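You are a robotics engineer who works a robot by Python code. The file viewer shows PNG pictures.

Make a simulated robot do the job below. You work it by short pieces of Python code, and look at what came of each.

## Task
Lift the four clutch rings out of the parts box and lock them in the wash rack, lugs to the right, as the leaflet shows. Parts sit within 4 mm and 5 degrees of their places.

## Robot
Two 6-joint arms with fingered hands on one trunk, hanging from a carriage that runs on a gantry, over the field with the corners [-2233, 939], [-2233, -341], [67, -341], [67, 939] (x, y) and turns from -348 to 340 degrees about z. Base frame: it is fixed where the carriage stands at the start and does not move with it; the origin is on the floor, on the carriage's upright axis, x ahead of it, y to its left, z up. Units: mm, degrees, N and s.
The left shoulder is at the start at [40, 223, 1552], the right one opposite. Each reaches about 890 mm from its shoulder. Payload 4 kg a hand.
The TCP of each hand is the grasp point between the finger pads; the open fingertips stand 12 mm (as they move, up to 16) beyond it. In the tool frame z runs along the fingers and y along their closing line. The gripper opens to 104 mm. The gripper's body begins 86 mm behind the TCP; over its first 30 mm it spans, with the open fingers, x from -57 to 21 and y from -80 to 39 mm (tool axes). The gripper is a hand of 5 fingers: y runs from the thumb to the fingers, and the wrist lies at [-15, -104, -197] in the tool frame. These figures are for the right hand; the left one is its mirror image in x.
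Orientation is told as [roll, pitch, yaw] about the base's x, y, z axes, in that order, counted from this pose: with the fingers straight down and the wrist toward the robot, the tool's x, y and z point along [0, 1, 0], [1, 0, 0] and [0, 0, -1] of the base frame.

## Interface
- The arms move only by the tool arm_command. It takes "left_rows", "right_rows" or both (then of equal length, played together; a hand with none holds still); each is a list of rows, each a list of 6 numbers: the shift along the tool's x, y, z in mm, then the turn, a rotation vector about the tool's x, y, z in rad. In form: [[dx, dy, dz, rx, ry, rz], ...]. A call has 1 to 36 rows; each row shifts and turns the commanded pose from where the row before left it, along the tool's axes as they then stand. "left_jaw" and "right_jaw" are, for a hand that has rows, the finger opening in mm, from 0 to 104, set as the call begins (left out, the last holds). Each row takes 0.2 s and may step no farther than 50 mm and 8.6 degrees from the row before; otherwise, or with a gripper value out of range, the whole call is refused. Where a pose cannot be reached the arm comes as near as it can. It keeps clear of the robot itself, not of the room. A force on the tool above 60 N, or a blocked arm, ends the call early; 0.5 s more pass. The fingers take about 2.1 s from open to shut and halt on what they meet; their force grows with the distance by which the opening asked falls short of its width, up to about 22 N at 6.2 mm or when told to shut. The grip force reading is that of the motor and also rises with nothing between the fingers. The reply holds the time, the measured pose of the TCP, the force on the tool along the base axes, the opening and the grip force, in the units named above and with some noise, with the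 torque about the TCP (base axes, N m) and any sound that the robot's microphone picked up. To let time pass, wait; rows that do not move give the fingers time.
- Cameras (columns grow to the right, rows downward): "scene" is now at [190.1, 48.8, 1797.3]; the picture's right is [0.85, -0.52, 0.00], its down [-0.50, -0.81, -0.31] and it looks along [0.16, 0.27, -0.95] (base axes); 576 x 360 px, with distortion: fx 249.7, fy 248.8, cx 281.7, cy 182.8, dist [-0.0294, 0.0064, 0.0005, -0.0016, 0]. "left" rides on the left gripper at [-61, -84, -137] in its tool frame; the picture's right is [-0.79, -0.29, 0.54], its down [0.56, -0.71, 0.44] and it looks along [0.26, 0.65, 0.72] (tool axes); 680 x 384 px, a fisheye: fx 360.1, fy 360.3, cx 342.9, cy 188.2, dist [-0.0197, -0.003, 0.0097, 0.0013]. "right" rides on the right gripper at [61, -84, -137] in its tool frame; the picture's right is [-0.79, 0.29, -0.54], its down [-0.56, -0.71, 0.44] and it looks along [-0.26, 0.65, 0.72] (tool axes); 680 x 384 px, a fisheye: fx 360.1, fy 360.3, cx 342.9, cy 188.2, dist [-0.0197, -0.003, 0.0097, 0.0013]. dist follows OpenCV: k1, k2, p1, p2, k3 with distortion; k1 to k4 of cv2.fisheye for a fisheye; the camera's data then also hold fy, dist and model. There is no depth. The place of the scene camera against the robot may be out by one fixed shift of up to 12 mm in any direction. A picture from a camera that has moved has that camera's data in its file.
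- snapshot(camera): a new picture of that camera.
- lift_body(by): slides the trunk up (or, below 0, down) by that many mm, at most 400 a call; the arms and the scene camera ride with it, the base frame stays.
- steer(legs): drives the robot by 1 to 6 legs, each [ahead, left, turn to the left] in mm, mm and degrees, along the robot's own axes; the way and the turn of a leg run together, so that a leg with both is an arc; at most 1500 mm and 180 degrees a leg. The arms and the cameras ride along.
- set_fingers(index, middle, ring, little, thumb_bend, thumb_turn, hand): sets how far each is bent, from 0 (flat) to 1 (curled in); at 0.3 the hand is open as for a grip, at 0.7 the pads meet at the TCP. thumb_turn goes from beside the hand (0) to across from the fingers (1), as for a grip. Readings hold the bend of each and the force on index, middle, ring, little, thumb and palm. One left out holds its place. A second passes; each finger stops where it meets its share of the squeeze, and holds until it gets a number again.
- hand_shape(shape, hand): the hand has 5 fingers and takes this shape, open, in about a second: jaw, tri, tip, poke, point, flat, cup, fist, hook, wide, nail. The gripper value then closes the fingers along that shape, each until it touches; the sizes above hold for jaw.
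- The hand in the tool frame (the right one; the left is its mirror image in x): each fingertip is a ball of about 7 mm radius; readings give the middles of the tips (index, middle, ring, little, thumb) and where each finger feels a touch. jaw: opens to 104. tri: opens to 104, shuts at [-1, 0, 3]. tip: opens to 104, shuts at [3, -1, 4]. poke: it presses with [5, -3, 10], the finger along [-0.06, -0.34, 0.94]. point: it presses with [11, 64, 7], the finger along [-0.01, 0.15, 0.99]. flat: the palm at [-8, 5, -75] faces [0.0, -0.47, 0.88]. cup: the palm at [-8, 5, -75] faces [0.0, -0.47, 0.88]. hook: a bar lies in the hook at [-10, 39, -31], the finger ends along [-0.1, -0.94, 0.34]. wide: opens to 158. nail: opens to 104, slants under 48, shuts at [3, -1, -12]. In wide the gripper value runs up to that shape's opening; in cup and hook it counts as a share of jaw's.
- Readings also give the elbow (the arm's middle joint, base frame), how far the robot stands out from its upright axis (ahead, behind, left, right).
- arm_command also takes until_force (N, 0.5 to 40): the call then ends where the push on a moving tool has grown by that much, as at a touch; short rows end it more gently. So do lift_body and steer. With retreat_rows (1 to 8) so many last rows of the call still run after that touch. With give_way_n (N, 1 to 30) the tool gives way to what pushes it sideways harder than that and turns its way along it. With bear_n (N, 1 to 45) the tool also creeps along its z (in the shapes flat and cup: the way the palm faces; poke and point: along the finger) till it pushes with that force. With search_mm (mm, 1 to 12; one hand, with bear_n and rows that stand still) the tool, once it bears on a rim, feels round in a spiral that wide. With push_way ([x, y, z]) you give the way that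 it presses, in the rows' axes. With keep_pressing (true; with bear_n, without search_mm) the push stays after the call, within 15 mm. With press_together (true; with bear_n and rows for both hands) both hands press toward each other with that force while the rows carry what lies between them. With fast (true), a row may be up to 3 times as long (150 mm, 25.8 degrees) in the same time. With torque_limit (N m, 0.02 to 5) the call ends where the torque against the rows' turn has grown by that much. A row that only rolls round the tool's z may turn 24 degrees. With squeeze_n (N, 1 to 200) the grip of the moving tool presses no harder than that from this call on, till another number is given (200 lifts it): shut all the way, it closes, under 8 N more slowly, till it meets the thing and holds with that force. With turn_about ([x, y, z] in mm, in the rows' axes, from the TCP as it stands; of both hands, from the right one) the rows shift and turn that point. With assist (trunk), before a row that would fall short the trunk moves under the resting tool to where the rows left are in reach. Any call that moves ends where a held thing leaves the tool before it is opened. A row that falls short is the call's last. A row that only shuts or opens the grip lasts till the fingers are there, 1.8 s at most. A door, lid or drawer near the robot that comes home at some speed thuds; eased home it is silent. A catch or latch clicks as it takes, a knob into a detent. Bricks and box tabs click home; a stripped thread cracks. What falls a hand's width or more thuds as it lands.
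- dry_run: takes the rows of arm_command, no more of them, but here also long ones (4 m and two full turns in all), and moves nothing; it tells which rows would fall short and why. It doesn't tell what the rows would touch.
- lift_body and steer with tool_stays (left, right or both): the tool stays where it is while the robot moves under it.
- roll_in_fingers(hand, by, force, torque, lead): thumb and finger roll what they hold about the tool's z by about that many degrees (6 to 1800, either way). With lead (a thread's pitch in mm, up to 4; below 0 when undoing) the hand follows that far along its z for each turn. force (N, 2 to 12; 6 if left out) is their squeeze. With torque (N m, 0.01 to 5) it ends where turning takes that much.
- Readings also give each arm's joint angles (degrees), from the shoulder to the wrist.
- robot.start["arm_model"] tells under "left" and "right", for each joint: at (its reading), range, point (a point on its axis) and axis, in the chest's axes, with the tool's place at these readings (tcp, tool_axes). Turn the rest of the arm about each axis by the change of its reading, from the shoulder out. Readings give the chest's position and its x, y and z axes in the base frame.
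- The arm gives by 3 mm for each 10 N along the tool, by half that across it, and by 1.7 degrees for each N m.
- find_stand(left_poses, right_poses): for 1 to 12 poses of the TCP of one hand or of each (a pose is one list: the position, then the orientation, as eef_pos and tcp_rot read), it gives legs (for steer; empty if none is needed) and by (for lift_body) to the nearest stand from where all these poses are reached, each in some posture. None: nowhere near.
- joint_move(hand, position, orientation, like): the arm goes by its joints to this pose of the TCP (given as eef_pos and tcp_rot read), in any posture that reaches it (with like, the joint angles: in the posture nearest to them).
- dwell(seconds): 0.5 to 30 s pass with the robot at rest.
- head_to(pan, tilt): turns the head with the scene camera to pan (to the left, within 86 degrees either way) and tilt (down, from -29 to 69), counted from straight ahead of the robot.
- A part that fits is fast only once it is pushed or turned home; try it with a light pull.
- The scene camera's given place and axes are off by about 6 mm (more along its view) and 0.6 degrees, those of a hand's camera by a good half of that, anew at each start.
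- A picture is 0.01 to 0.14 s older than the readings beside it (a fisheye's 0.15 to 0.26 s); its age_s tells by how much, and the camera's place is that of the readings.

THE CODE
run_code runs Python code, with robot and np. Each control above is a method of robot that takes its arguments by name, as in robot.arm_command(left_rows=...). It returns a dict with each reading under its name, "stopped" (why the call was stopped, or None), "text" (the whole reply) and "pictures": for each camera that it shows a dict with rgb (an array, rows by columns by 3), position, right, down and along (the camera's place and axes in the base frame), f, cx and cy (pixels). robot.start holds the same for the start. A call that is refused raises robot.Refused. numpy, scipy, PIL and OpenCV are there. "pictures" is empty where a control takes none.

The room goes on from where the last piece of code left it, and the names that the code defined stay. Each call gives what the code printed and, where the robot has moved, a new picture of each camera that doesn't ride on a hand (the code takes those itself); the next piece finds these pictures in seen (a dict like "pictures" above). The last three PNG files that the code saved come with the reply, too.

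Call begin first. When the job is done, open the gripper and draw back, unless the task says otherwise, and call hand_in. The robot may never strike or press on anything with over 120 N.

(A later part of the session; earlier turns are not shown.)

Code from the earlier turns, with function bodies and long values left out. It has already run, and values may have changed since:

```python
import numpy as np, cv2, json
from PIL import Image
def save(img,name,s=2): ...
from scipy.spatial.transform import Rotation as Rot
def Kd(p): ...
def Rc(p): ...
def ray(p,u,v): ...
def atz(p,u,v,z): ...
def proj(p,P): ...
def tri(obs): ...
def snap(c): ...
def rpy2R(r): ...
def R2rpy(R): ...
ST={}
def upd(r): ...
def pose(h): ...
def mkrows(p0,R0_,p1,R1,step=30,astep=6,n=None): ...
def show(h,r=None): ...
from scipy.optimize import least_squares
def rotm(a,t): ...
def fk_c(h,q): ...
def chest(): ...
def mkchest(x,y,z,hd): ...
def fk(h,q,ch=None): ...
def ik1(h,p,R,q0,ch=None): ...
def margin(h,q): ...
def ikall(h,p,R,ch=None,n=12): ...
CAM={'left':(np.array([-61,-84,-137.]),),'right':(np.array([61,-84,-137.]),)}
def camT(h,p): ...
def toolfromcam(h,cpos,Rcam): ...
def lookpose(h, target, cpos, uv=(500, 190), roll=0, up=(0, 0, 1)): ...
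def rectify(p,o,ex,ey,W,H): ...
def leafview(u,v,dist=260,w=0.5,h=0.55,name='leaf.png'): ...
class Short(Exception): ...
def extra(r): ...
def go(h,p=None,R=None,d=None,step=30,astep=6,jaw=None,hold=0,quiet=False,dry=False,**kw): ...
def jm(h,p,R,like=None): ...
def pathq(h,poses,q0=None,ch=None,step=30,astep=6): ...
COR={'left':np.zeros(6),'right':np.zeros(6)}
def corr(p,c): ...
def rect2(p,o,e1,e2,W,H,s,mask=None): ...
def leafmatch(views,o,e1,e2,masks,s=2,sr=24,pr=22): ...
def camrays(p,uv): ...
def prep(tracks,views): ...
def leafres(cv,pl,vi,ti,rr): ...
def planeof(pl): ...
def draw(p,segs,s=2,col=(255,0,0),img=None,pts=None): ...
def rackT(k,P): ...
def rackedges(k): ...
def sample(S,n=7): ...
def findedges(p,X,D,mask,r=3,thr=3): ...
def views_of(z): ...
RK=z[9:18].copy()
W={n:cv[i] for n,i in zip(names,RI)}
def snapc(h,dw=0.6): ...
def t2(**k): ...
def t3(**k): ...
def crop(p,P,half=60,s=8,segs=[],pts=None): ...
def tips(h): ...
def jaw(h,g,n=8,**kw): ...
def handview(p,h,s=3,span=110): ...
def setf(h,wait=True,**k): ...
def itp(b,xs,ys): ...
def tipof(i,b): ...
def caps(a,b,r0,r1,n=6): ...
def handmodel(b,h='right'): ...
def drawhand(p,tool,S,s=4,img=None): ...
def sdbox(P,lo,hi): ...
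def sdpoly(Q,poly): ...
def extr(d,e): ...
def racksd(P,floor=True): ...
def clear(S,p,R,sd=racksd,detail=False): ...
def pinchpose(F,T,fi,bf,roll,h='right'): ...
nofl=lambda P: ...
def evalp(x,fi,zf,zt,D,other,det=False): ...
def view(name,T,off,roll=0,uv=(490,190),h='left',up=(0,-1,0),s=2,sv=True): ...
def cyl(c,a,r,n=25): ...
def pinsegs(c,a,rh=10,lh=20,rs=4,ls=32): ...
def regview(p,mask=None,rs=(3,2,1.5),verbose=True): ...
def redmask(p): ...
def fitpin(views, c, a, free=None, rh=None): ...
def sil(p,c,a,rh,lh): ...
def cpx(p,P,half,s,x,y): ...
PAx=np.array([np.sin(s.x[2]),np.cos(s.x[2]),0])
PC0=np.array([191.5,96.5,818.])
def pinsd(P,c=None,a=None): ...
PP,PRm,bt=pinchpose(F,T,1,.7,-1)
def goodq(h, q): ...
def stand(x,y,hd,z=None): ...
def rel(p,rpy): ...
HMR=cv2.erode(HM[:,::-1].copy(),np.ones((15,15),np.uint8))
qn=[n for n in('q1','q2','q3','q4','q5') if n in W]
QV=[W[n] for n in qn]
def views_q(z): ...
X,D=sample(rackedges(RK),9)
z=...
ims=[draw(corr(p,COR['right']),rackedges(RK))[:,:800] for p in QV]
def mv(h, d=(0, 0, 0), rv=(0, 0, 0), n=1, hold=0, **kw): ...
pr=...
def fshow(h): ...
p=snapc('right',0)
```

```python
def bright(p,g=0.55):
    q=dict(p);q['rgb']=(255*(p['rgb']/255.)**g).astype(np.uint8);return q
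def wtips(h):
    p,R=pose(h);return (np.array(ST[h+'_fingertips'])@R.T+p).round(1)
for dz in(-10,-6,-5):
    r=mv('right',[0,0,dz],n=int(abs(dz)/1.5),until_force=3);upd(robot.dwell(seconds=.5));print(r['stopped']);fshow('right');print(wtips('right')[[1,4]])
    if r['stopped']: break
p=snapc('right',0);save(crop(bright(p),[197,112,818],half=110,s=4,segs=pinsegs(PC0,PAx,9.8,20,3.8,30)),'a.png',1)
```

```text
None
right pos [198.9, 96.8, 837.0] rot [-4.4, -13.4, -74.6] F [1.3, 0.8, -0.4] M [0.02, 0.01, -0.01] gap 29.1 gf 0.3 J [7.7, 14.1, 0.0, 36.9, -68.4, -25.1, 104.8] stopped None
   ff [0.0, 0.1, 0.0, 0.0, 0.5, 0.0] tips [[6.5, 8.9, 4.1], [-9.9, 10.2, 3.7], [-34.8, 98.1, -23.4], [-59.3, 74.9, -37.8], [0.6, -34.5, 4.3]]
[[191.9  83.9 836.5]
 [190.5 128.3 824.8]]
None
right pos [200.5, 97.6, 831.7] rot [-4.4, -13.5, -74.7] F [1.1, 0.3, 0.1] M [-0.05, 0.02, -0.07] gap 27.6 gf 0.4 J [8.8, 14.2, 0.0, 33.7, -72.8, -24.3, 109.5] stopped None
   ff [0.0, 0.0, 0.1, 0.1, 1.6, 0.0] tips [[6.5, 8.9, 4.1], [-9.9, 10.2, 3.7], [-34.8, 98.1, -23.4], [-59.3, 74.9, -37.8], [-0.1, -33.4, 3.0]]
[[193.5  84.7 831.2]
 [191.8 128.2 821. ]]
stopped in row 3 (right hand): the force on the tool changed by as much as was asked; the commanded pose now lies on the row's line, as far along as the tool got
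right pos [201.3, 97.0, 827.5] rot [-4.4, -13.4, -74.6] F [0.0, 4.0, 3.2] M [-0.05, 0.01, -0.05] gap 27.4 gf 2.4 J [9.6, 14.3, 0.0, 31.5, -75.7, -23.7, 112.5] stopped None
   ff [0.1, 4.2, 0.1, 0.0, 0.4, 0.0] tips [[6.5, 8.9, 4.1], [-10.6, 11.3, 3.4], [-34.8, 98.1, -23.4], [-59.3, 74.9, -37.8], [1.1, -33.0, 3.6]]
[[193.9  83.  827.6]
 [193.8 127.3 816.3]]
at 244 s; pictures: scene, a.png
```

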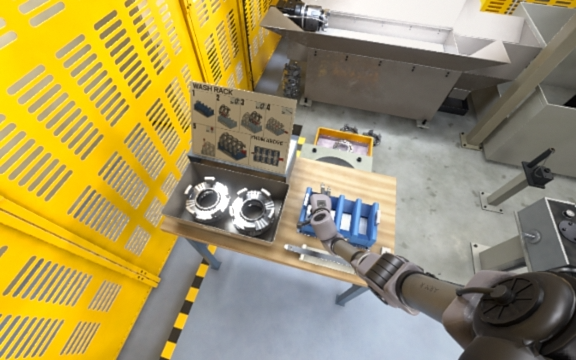

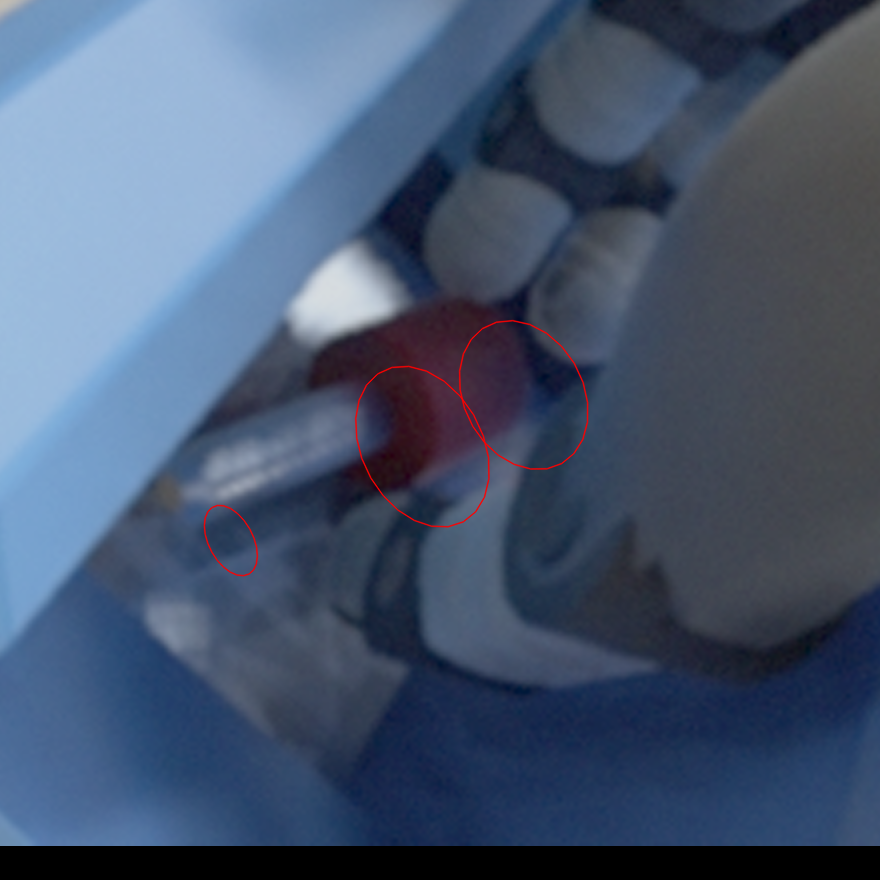

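```python
mv('right',[0,2,1]);p=snapc('right');fshow('right');print(wtips('right')[[0,1,4]])
pr=regview(p,HMR)
def fitpin1(p,c,a,z=818,thr=.22):
    u=proj(p,np.array(c)+10*np.array(a))[0];m=cv2.resize(redmask(p).astype(np.float32),None,fx=4,fy=4,interpolation=cv2.INTER_CUBIC)
    cs,_=cv2.findContours((m>thr).astype(np.uint8),cv2.RETR_EXTERNAL,cv2.CHAIN_APPROX_NONE)
    cs=[(k[:,0]+.5)/4-.5 for k in cs if len(k)>80];k=min(cs,key=lambda k:np.linalg.norm(k.mean(0)-u));k=cv2.convexHull(k.astype(np.float32))[:,0].astype(float)
    def f(x):
        a=np.array([np.sin(x[2]),np.cos(x[2]),0]);return sdpoly(k,sil(p,np.r_[x[:2],z]+a,a,9.6,19))
    s=least_squares(f,[c[0],c[1],np.arctan2(a[0],a[1])],diff_step=1e-4,x_scale=[1,1,.05],loss='soft_l1');print(s.x[:2],np.degrees(s.x[2]),np.std(s.fun))
    return np.r_[s.x[:2],z],np.array([np.sin(s.x[2]),np.cos(s.x[2]),0])
c1,a1=fitpin1(bright(p),PC0+[6,-2,0],PAx,thr=.1)
im=drawhand(p,pose('right'),{k:v for k,v in handmodel([.69,.675,0,0,.5]).items() if k in('middle','thumb')},s=4,img=draw(bright(p),pinsegs(c1,a1,9.8,20,3.8,30)+list(rackedges(RK)),s=4))
save(im[500:1536,600:1900],'a.png',1)
```

```text
right pos [199.6, 97.0, 827.3] rot [-4.4, -13.5, -74.7] F [0.1, 0.7, 2.1] M [-0.03, 0.04, 0.0] gap 27.4 gf 1.0 J [9.5, 14.3, 0.0, 31.9, -75.4, -23.7, 112.2] stopped None
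   ff [0.0, 1.4, 0.0, 0.0, 0.1, 0.1] tips [[6.5, 8.9, 4.1], [-9.7, 11.2, 2.6], [-34.8, 98.1, -23.4], [-59.3, 74.9, -37.8], [0.7, -33.1, 4.1]]
[[208.1  89.2 824.9]
 [193.1  83.5 828.1]
 [191.7 127.2 815.5]]
reg [-0.6  0.3  0.1] [-0.02  0.04  0.05] 46
[197.58  99.23] 30.56085419011199 1.8809695130655815
at 245 s; pictures: scene, a.png
```

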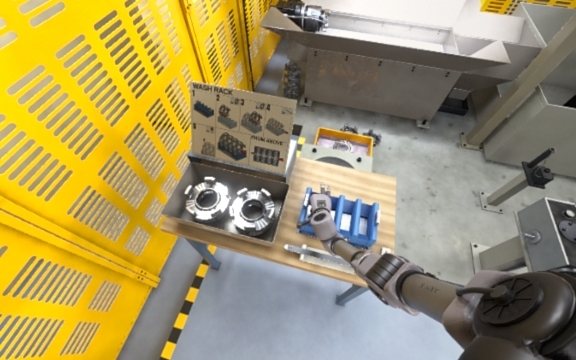

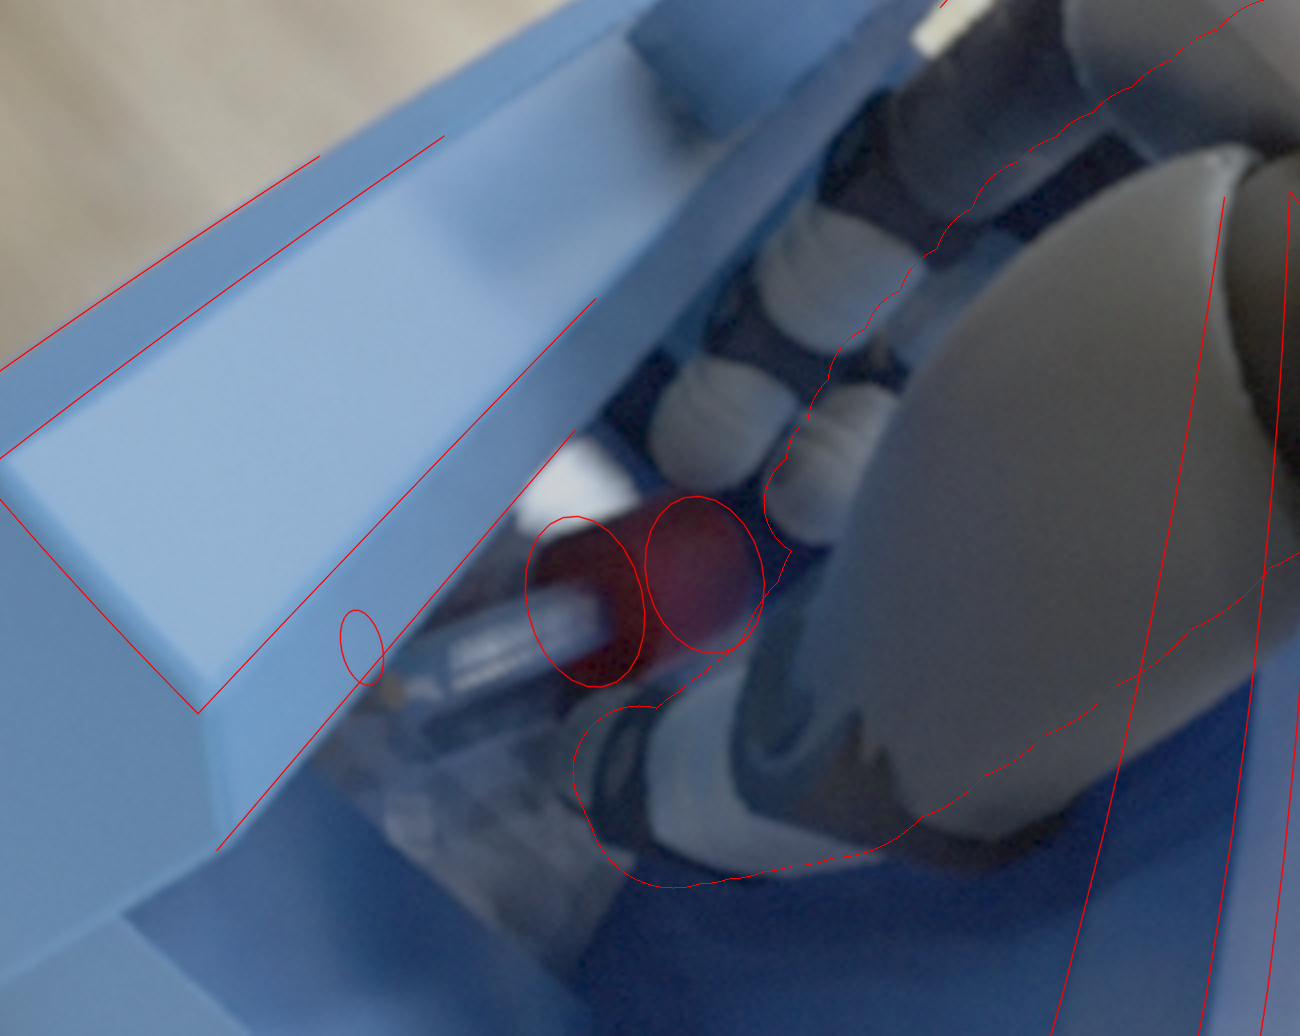

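```python
f4=lambda x,y:((x+600+.5)/4-.5,(y+500+.5)/4-.5)
sh=atz(pr,*f4(588,612),818);tp=atz(pr,*f4(385,697),818);print(sh,tp,np.linalg.norm(tp-sh))
a1=(tp-sh)/np.linalg.norm(tp-sh);c1=sh-20*a1;print(c1,a1,np.degrees(np.arctan2(a1[0],a1[1])))
l1=np.array([a1[1],-a1[0],0]);print('thumb corner',sh+7.5*a1-11.5*l1,'finger',c1-7*a1)
p0,R0_=pose('right')
for d in([0,0,0],[4,1,0],[5,2,-1],[6,2,-1]):
  for rv in([0,0,0],[0,-3,0],[0,0,-3],[0,-2,-3]):
    R1=Rot.from_rotvec(np.radians(rv)).as_matrix()@R0_;S=handmodel([.69,.7,0,0,.5]);tw=np.array([tipof(1,.7),tipof(4,.5)])@R1.T+p0+d
    print(d,rv,clear(S,p0+d,R1,nofl,True),tw.round(1).tolist())
```

```text
[206.7  117.64 818.  ] [218.2  145.16 818.  ] 29.82628033270871
[198.98  99.19 818.  ] [0.39 0.92 0.  ] 22.68625140544479
thumb corner [198.98 128.99 818.  ] finger [196.28  92.73 818.  ]
[0, 0, 0] [0, 0, 0] {'index': 3.4, 'middle': 3.2, 'ring': 7.7, 'little': 2.5, 'thumb': 2.0, 'palm': 9.2, 'wrist': 25.8} [[192.0, 87.2, 826.3], [191.0, 127.8, 816.9]]
[0, 0, 0] [0, -3, 0] {'index': 6.1, 'middle': 3.1, 'ring': 4.9, 'little': 2.4, 'thumb': 1.9, 'palm': 12.3, 'wrist': 24.2} [[192.0, 87.2, 825.9], [191.5, 127.8, 816.4]]
[0, 0, 0] [0, 0, -3] {'index': 4.2, 'middle': 2.9, 'ring': 5.3, 'little': 3.1, 'thumb': 3.6, 'palm': 9.0, 'wrist': 25.8} [[191.5, 87.6, 826.3], [192.6, 128.2, 816.9]]
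[0, 0, 0] [0, -2, -3] {'index': 5.6, 'middle': 2.9, 'ring': 3.7, 'little': 3.9, 'thumb': 4.0, 'palm': 12.0, 'wrist': 24.8} [[191.5, 87.6, 826.0], [193.0, 128.2, 816.6]]
[4, 1, 0] [0, 0, 0] {'index': -0.6, 'middle': 3.9, 'ring': 10.4, 'little': 1.4, 'thumb': 6.0, 'palm': 5.2, 'wrist': 25.8} [[196.0, 88.2, 826.3], [195.0, 128.8, 816.9]]
[4, 1, 0] [0, -3, 0] {'index': 2.1, 'middle': 3.8, 'ring': 7.2, 'little': 0.3, 'thumb': 5.9, 'palm': 9.6, 'wrist': 24.2} [[196.0, 88.2, 825.9], [195.5, 128.8, 816.4]]
[4, 1, 0] [0, 0, -3] {'index': 0.2, 'middle': 4.1, 'ring': 7.7, 'little': 0.7, 'thumb': 7.6, 'palm': 5.0, 'wrist': 25.9} [[195.5, 88.6, 826.3], [196.6, 129.2, 816.9]]
[4, 1, 0] [0, -2, -3] {'index': 2.0, 'middle': 4.0, 'ring': 5.6, 'little': 0.7, 'thumb': 8.0, 'palm': 8.0, 'wrist': 24.8} [[195.5, 88.6, 826.0], [197.0, 129.2, 816.6]]
[5, 2, -1] [0, 0, 0] {'index': -1.6, 'middle': 3.9, 'ring': 10.5, 'little': 0.0, 'thumb': 7.0, 'palm': 4.2, 'wrist': 24.8} [[197.0, 89.2, 825.3], [196.0, 129.8, 815.9]]
[5, 2, -1] [0, -3, 0] {'index': 1.1, 'middle': 3.8, 'ring': 7.1, 'little': -1.2, 'thumb': 6.9, 'palm': 8.6, 'wrist': 23.2} [[197.0, 89.2, 824.9], [196.5, 129.8, 815.4]]
[5, 2, -1] [0, 0, -3] {'index': -0.8, 'middle': 4.1, 'ring': 7.6, 'little': -0.9, 'thumb': 7.1, 'palm': 4.0, 'wrist': 25.0} [[196.5, 89.6, 825.3], [197.6, 130.2, 815.9]]
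[5, 2, -1] [0, -2, -3] {'index': 1.0, 'middle': 4.0, 'ring': 5.4, 'little': -1.0, 'thumb': 9.0, 'palm': 7.0, 'wrist': 23.8} [[196.5, 89.6, 825.0], [198.0, 130.2, 815.6]]
[6, 2, -1] [0, 0, 0] {'index': -2.6, 'middle': 3.9, 'ring': 11.3, 'little': 0.0, 'thumb': 8.0, 'palm': 3.2, 'wrist': 24.8} [[198.0, 89.2, 825.3], [197.0, 129.8, 815.9]]
[6, 2, -1] [0, -3, 0] {'index': 0.1, 'middle': 3.8, 'ring': 7.9, 'little': -1.4, 'thumb': 7.9, 'palm': 7.6, 'wrist': 23.2} [[198.0, 89.2, 824.9], [197.5, 129.8, 815.4]]
[6, 2, -1] [0, 0, -3] {'index': -1.8, 'middle': 4.1, 'ring': 8.4, 'little': -1.0, 'thumb': 6.2, 'palm': 3.0, 'wrist': 25.1} [[197.5, 89.6, 825.3], [198.6, 130.2, 815.9]]
[6, 2, -1] [0, -2, -3] {'index': -0.0, 'middle': 4.0, 'ring': 6.2, 'little': -1.6, 'thumb': 8.2, 'palm': 6.0, 'wrist': 23.8} [[197.5, 89.6, 825.0], [199.0, 130.2, 815.6]]
at 245 s; pictures: none, as the robot has not moved
```

```python
setf('right',index=0.65,middle=0.69,thumb_bend=0.48)
r=mv('right',[4,3,-1],rv=[0,-2,-3],n=6,until_force=5);print(r['stopped']);p=snapc('right');fshow('right');print(wtips('right')[[0,1,4]])
im=draw(bright(p),pinsegs(c1,a1,9.8,20,3.8,30)+list(rackedges(RK)),s=4)
save(im[500:1536,600:1900],'a.png',1)
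```

```text
stopped in row 4 (right hand): the force on the tool changed by as much as was asked; the commanded pose now lies on the row's line, as far along as the tool got
right pos [202.4, 97.4, 829.0] rot [-3.6, -13.7, -76.1] F [-0.7, -0.8, 1.7] M [-0.13, 0.04, 0.01] gap 33.7 gf 1.3 J [9.7, 14.0, 0.0, 31.7, -75.5, -24.4, 113.4] stopped None
   ff [0.1, 0.0, 0.0, 2.4, 0.1, 0.0] tips [[7.3, 13.7, 4.0], [-9.9, 6.8, 3.4], [-34.8, 98.1, -23.4], [-59.2, 74.7, -35.8], [-0.4, -35.1, 2.4]]
[[212.7  85.1 827.9]
 [194.3  87.9 827.9]
 [193.8 129.8 818.4]]
at 250 s; pictures: scene, a.png
```

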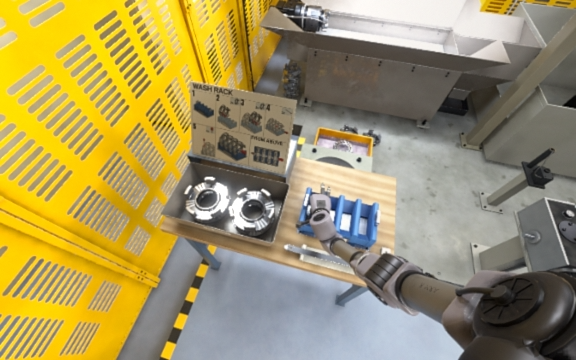

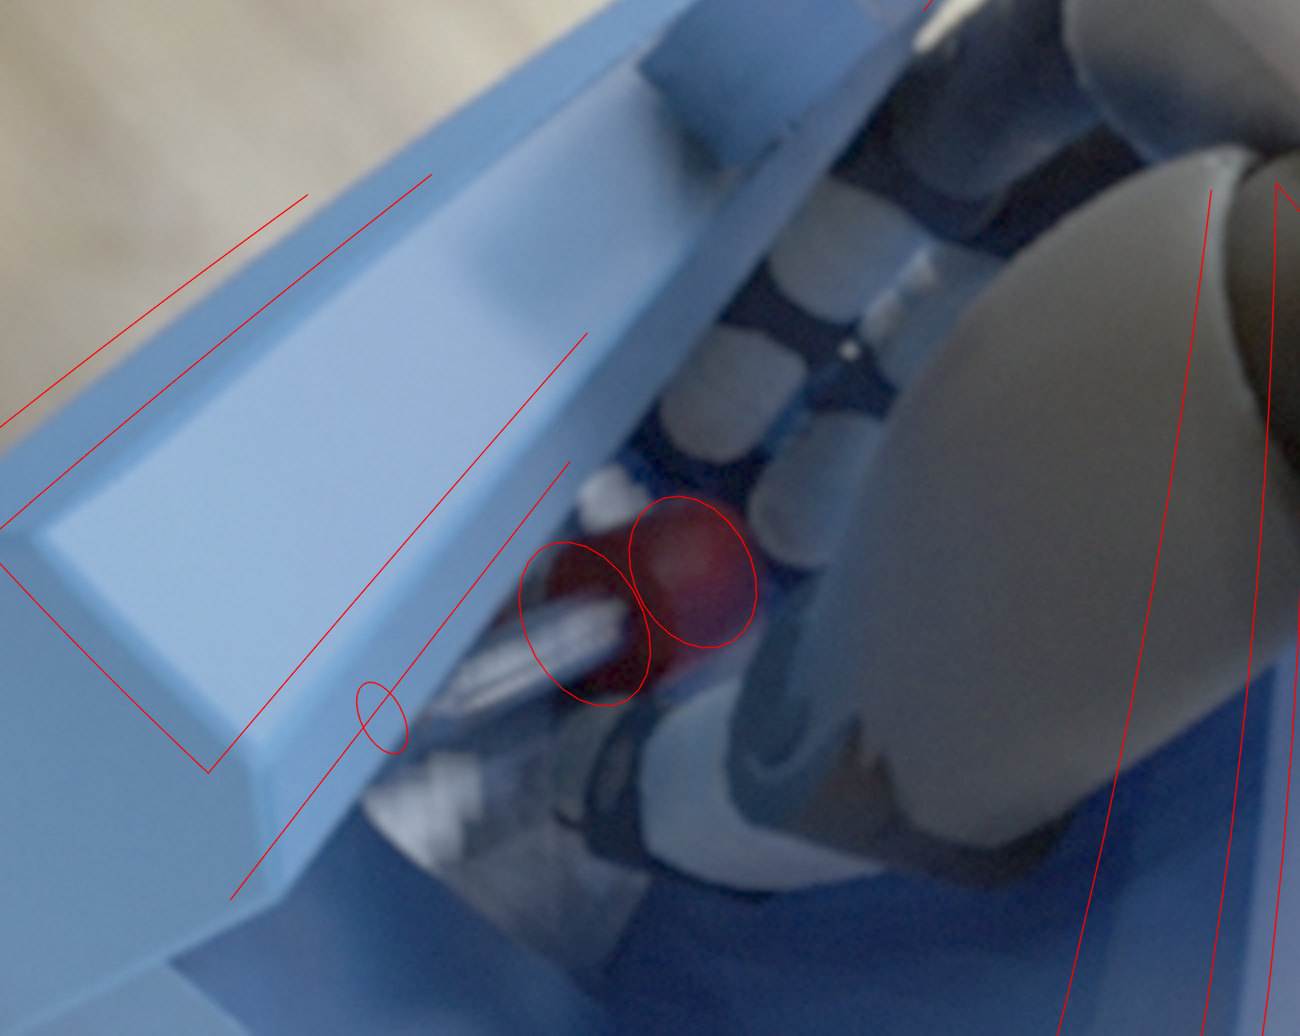

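```python
r=mv('right',[2,2,-2],rv=[-2,1.5,-0.5],n=6,until_force=7);print(r['stopped']);p=snapc('right');fshow('right');print(wtips('right')[[0,1,4]])
pr=regview(p,HMR,rs=(8,5,3,2))
im=draw(bright(pr),pinsegs(c1,a1,9.8,20,3.8,30)+list(rackedges(RK)),s=4)
save(im[500:1536,600:1900],'a.png',1)
```

```text
stopped in row 5 (right hand): the force on the tool changed by as much as was asked; the commanded pose now lies on the row's line, as far along as the tool got
right pos [202.0, 100.0, 828.4] rot [-4.7, -14.8, -76.4] F [-0.9, -0.1, 0.4] M [0.01, -0.02, -0.02] gap 30.3 gf 0.2 J [10.2, 13.6, 0.0, 30.4, -78.6, -26.0, 116.0] stopped None
   ff [0.1, 0.0, 0.1, 0.1, 0.0, 0.0] tips [[7.4, 13.9, 4.1], [-9.9, 6.8, 3.4], [-34.8, 98.1, -23.4], [-60.4, 78.2, -41.4], [-0.7, -31.0, 2.7]]
[[212.3  87.4 827.4]
 [193.8  90.6 827.6]
 [194.2 128.3 817.9]]
reg [-0.4  0.3  0.8] [0.09 0.22 0.23] 74
at 252 s; pictures: scene, a.png
```

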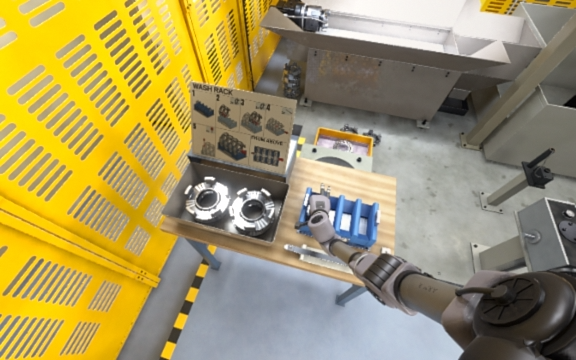

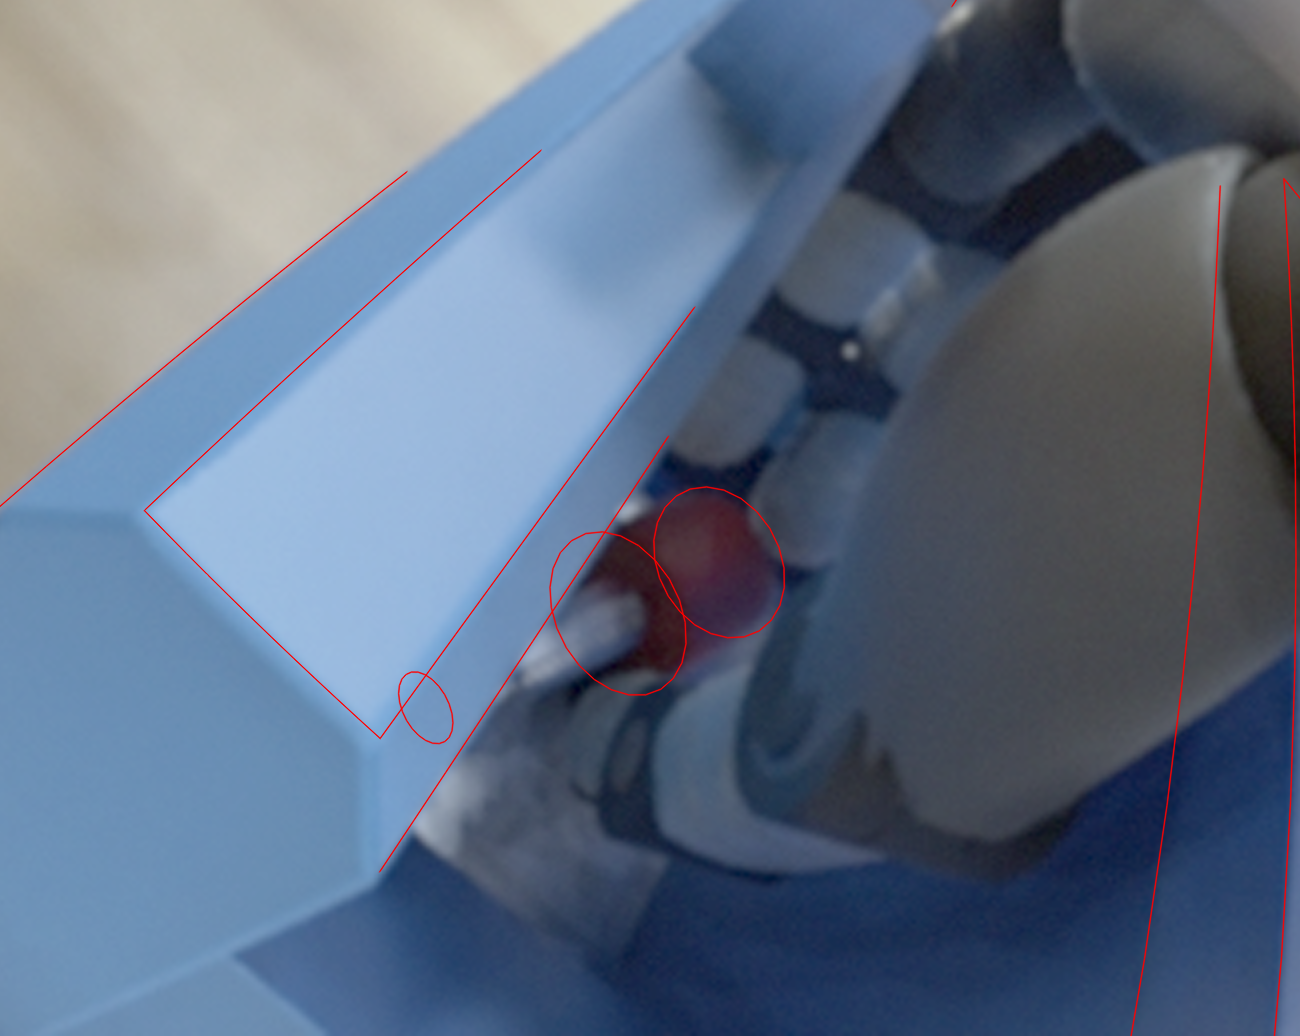

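```python
setf('right',thumb_bend=0.48)
r=mv('right',[3,0,-0.5],n=4,until_force=4);print(r['stopped']);p=snapc('right');fshow('right');print(wtips('right')[[0,1,4]])
pr=regview(p,HMR,rs=(8,5,3,2))
im=draw(bright(pr),pinsegs(c1,a1,9.8,20,3.8,30)+list(rackedges(RK)),s=4)
save(im[500:1536,600:1900],'a.png',1)
```

```text
stopped in row 3 (right hand): the force on the tool changed by as much as was asked; the commanded pose now lies on the row's line, as far along as the tool got
right pos [202.5, 99.7, 828.7] rot [-4.6, -14.7, -76.5] F [-0.3, -0.8, 1.0] M [0.05, 0.02, -0.02] gap 35.5 gf 1.5 J [10.3, 13.6, 0.0, 30.4, -78.3, -26.0, 115.7] stopped None
   ff [0.4, 0.0, 0.0, 0.4, 1.1, 0.0] tips [[6.8, 13.3, 4.7], [-9.9, 6.8, 3.4], [-34.8, 98.1, -23.4], [-60.6, 75.7, -37.2], [-0.3, -37.5, 2.6]]
[[212.   87.4 827. ]
 [194.3  90.3 827.9]
 [193.7 134.2 816.7]]
reg [-0.8  0.6  1.7] [-0.04  0.16  0.2 ] 66
at 257 s; pictures: scene, a.png
```

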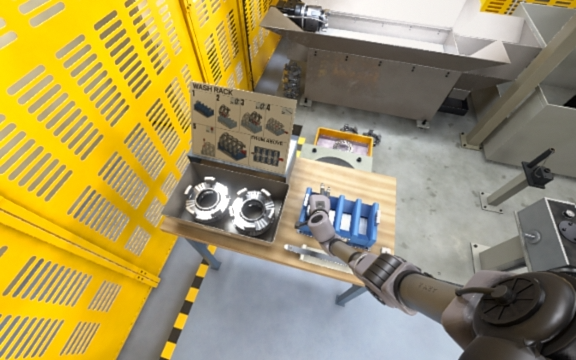

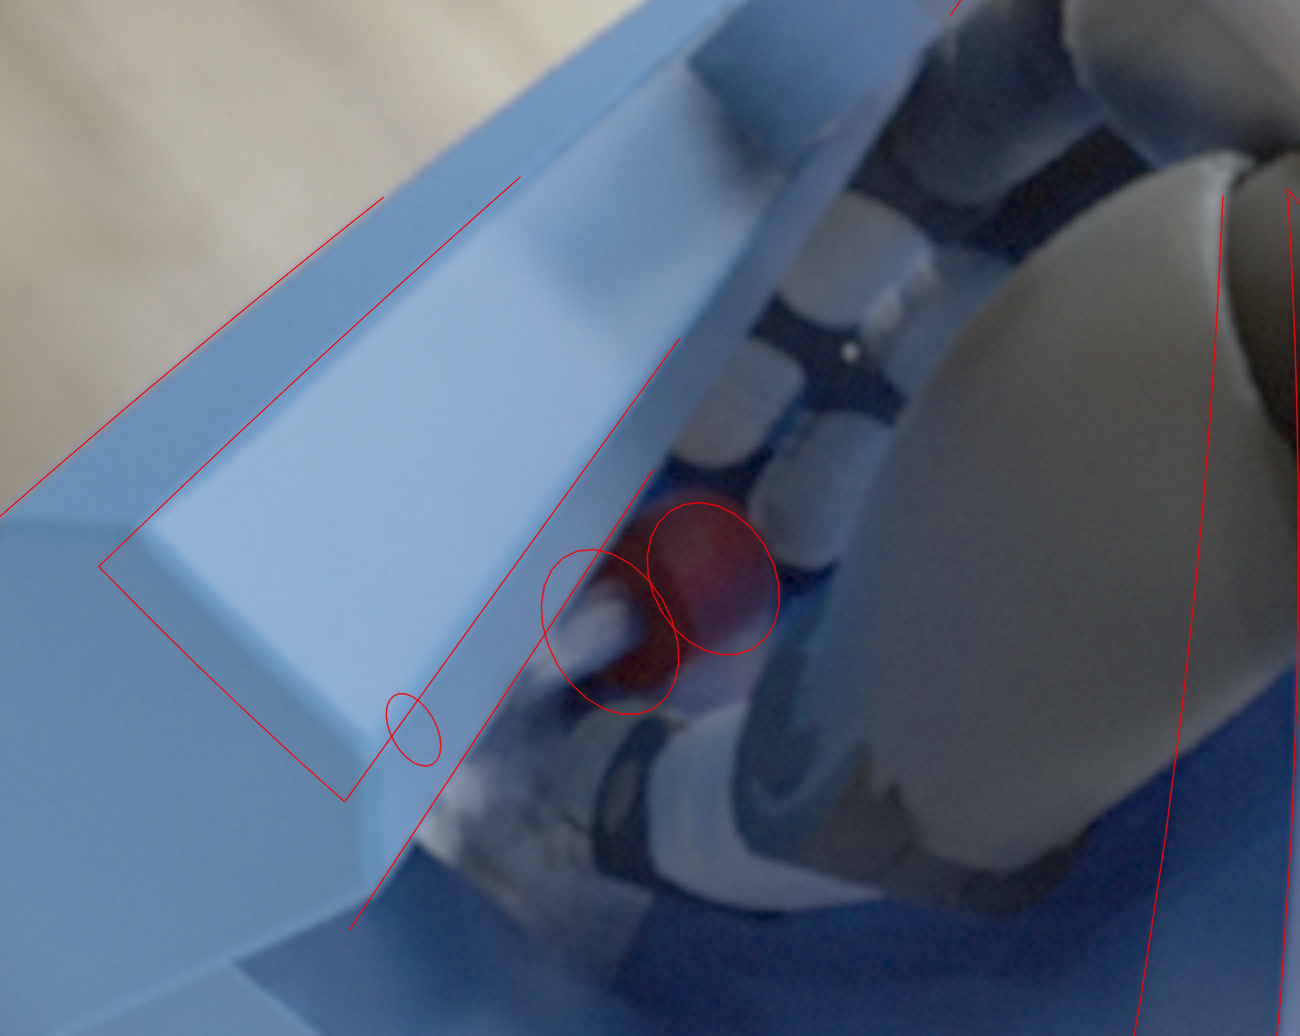

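```python
r=mv('right',[1.8,1.1,0.3],rv=[0,0,-4],n=6,until_force=6);print(r['stopped']);p=snapc('right');fshow('right');print(wtips('right')[[0,1,4]])
im=draw(bright(p),pinsegs(c1,a1,9.8,20,3.8,30)+list(rackedges(RK)),s=4)
save(im[500:1536,600:1900],'a.png',1)
```

```text
stopped in row 3 (right hand): the held thing left the tool; the commanded pose is now the measured one
right pos [204.6, 99.6, 829.4] rot [-4.7, -14.5, -76.6] F [0.1, 0.4, 0.4] M [0.0, -0.01, 0.03] gap 36.7 gf 0.1 J [10.4, 13.5, 0.0, 30.5, -77.4, -26.1, 114.8] stopped None
   ff [0.3, 0.0, 0.0, 0.0, 0.4, 0.1] tips [[6.7, 14.1, 5.6], [-9.9, 6.8, 3.4], [-34.8, 98.1, -23.4], [-59.8, 78.1, -40.1], [-0.3, -37.3, 3.2]]
[[214.2  86.3 827. ]
 [196.4  90.2 828.6]
 [195.9 133.8 817. ]]
at 259 s; pictures: scene, a.png
```

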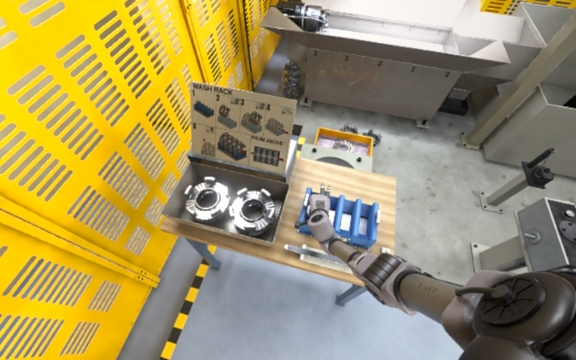

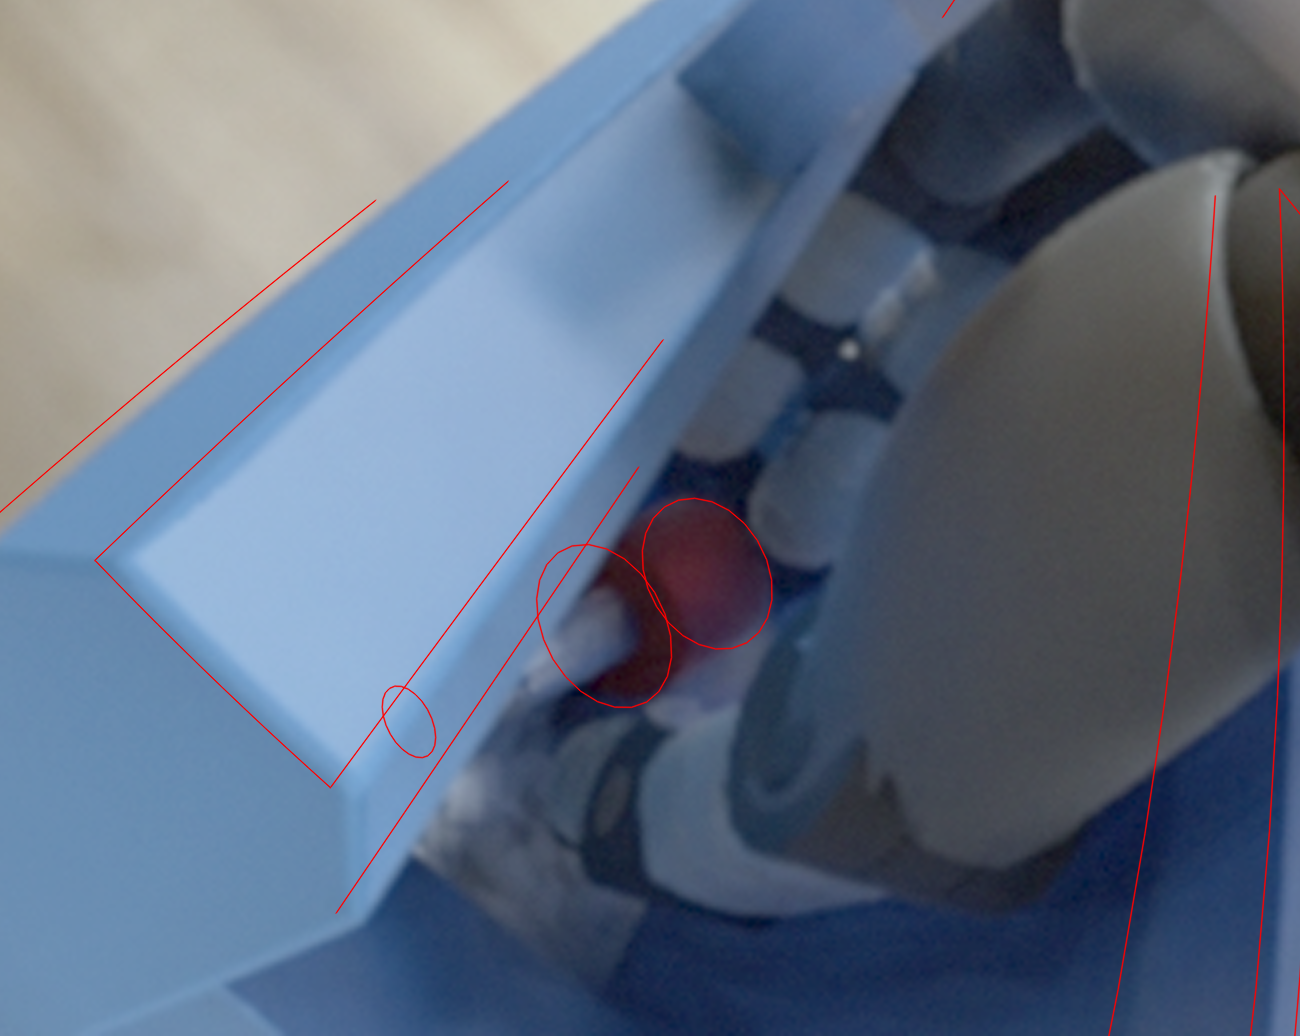

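```python
r=mv('right',[1.5,1.1,-1],rv=[0,0,-3.5],n=6,until_force=6);print(r['stopped']);p=snapc('right');fshow('right');print(wtips('right')[[0,1,4]])
im=draw(bright(p),pinsegs(c1,a1,9.8,20,3.8,30)+list(rackedges(RK)),s=4)
save(im[500:1536,600:1900],'a.png',1)
```

```text
stopped in row 6 (right hand): the force on the tool changed by as much as was asked; the commanded pose now lies on the row's line, as far along as the tool got
right pos [204.2, 98.3, 827.1] rot [-4.9, -14.4, -79.5] F [-0.1, 0.2, -0.5] M [-0.01, -0.04, -0.02] gap 33.6 gf 0.2 J [11.6, 12.7, 0.0, 29.3, -75.7, -28.7, 114.4] stopped None
   ff [0.5, 0.0, 0.0, 0.0, 0.0, 0.1] tips [[6.1, 11.3, 4.1], [-9.9, 6.8, 3.4], [-34.8, 98.1, -23.4], [-59.1, 75.1, -35.4], [0.1, -37.4, 2.6]]
[[212.   87.5 825.4]
 [195.5  89.4 826.3]
 [197.6 133.3 815.3]]
at 261 s; pictures: scene, a.png
```

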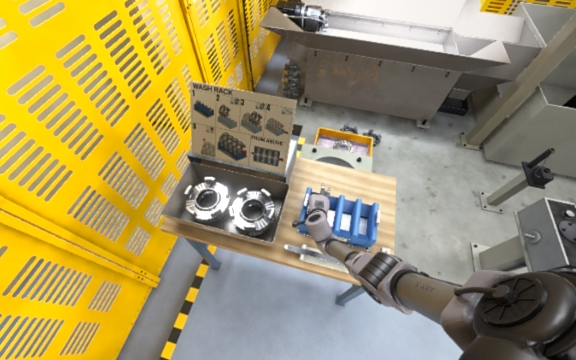

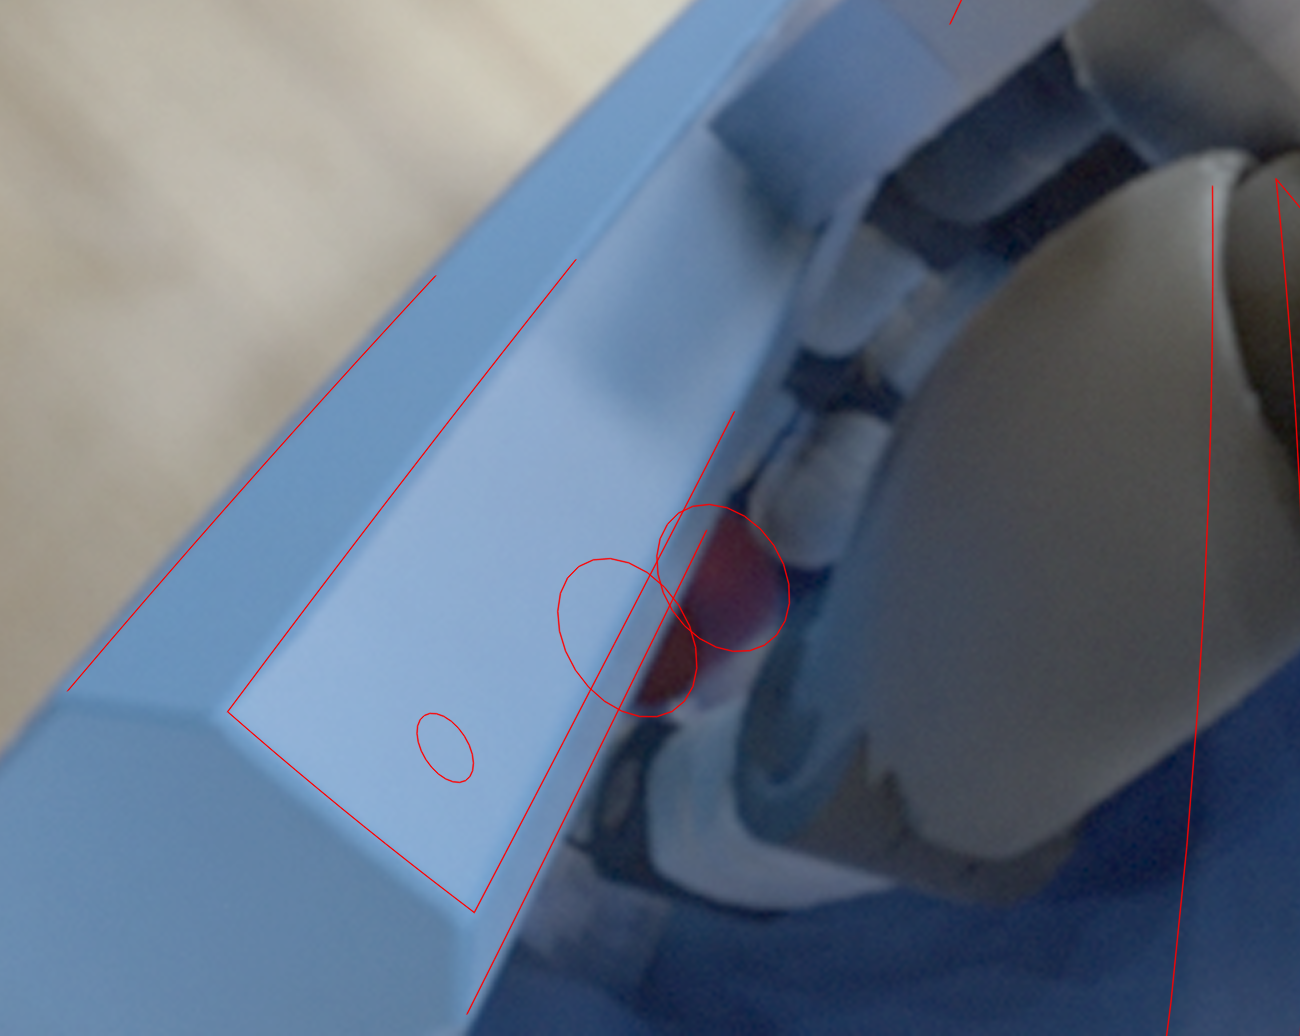

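```python
mv('right',[0,0,0],n=1,squeeze_n=8)
r=setf('right',thumb_bend=0.64,middle=0.71);print(extra(r));p=snapc('right');fshow('right');tips('right');print(wtips('right')[[0,1,4]])
print({k:v for k,v in ST.items() if 'touch' in k})
im=draw(bright(p),pinsegs(c1,a1,9.8,20,3.8,30),s=4)
save(im[500:1536,600:1900],'a.png',1)
```

```text
[]
right pos [204.0, 97.5, 827.3] rot [-4.8, -14.5, -79.3] F [-0.5, 0.9, 0.9] M [-0.02, -0.01, -0.01] gap 19.9 gf 5.4 J [11.4, 12.7, 0.0, 29.6, -75.7, -28.8, 114.3] stopped None
   ff [0.7, 4.5, 0.1, 0.4, 4.7, 0.1] tips [[6.8, 15.1, 4.1], [-10.3, 8.3, 4.1], [-34.8, 98.1, -23.4], [-58.7, 74.5, -36.2], [0.0, -19.1, 3.7]]
fingers gap 19.9 bend [0.64, 0.68, 0.0, 0.0, 0.44, 1.0] tips [[6.8, 15.1, 4.1], [-10.3, 8.3, 4.1], [-34.8, 98.1, -23.4], [-58.7, 74.5, -36.2], [0.0, -19.1, 3.7]] ff [0.7, 4.5, 0.1, 0.4, 4.7, 0.1]
[[213.3  83.2 826.6]
 [195.2  86.8 826.3]
 [200.4 114.7 818.9]]
{'right_touch': [[18.5, 31.5, -46.3], [-7.0, 6.0, 6.0], None, None, [-1.5, -14.1, 6.3]]}
at 264 s; pictures: scene, a.png
```

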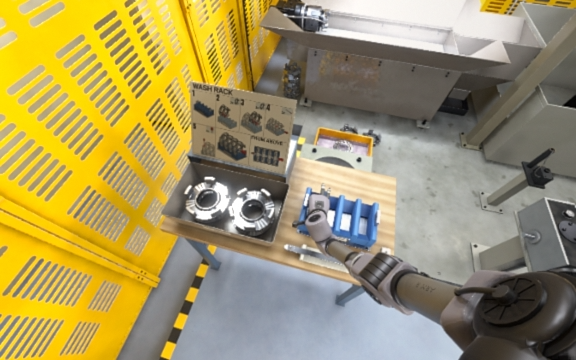

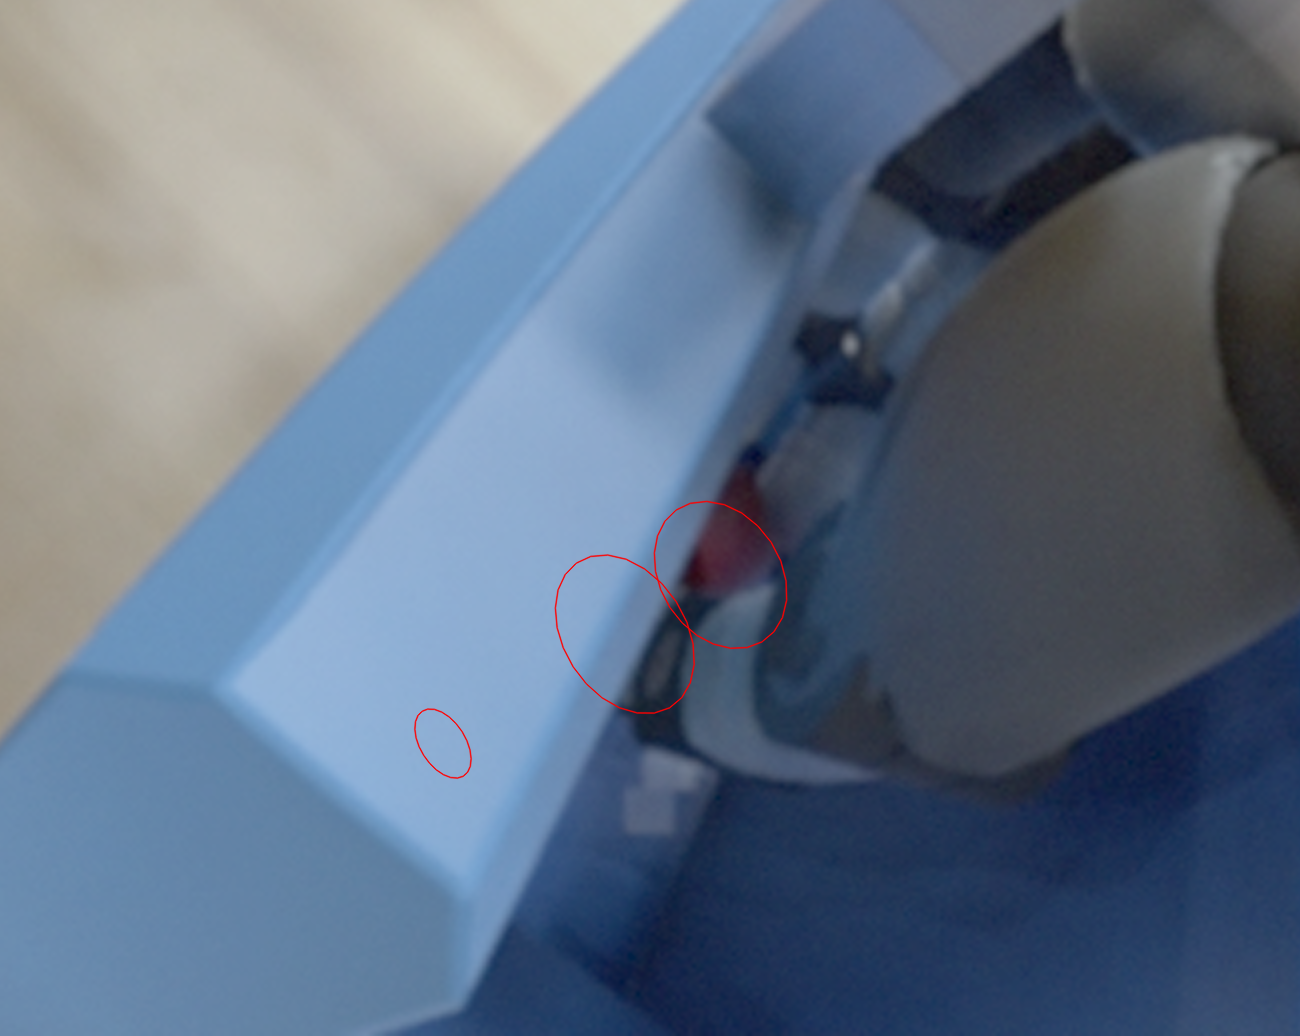

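```python
r=mv('right',[-1.5,0,6],n=4);print(r['stopped']);
if not r['stopped']: r=mv('right',[-1,0,20],n=8);print(r['stopped'])
p=snapc('right');fshow('right');print(ST['right_touch'])
im=draw(bright(p),[],s=4)
save(im[500:1536,600:1900],'a.png',1)
```

```text
None
None
right pos [201.9, 99.1, 853.4] rot [-4.9, -14.4, -79.4] F [-0.5, 0.4, 0.0] M [0.0, 0.01, 0.01] gap 16.7 gf 4.6 J [6.6, 12.4, 0.0, 42.8, -61.9, -32.6, 99.2] stopped None
   ff [1.0, 3.7, 0.0, 0.0, 4.4, 0.0] tips [[7.5, 12.7, 4.1], [-10.3, 8.3, 4.1], [-34.8, 98.1, -23.4], [-58.9, 73.2, -33.3], [-0.3, -17.9, 3.9]]
[[3.8, 9.9, 7.8], [-6.2, 7.0, 10.9], None, None, [-1.3, -13.1, 6.3]]
at 268 s; pictures: scene, a.png
```

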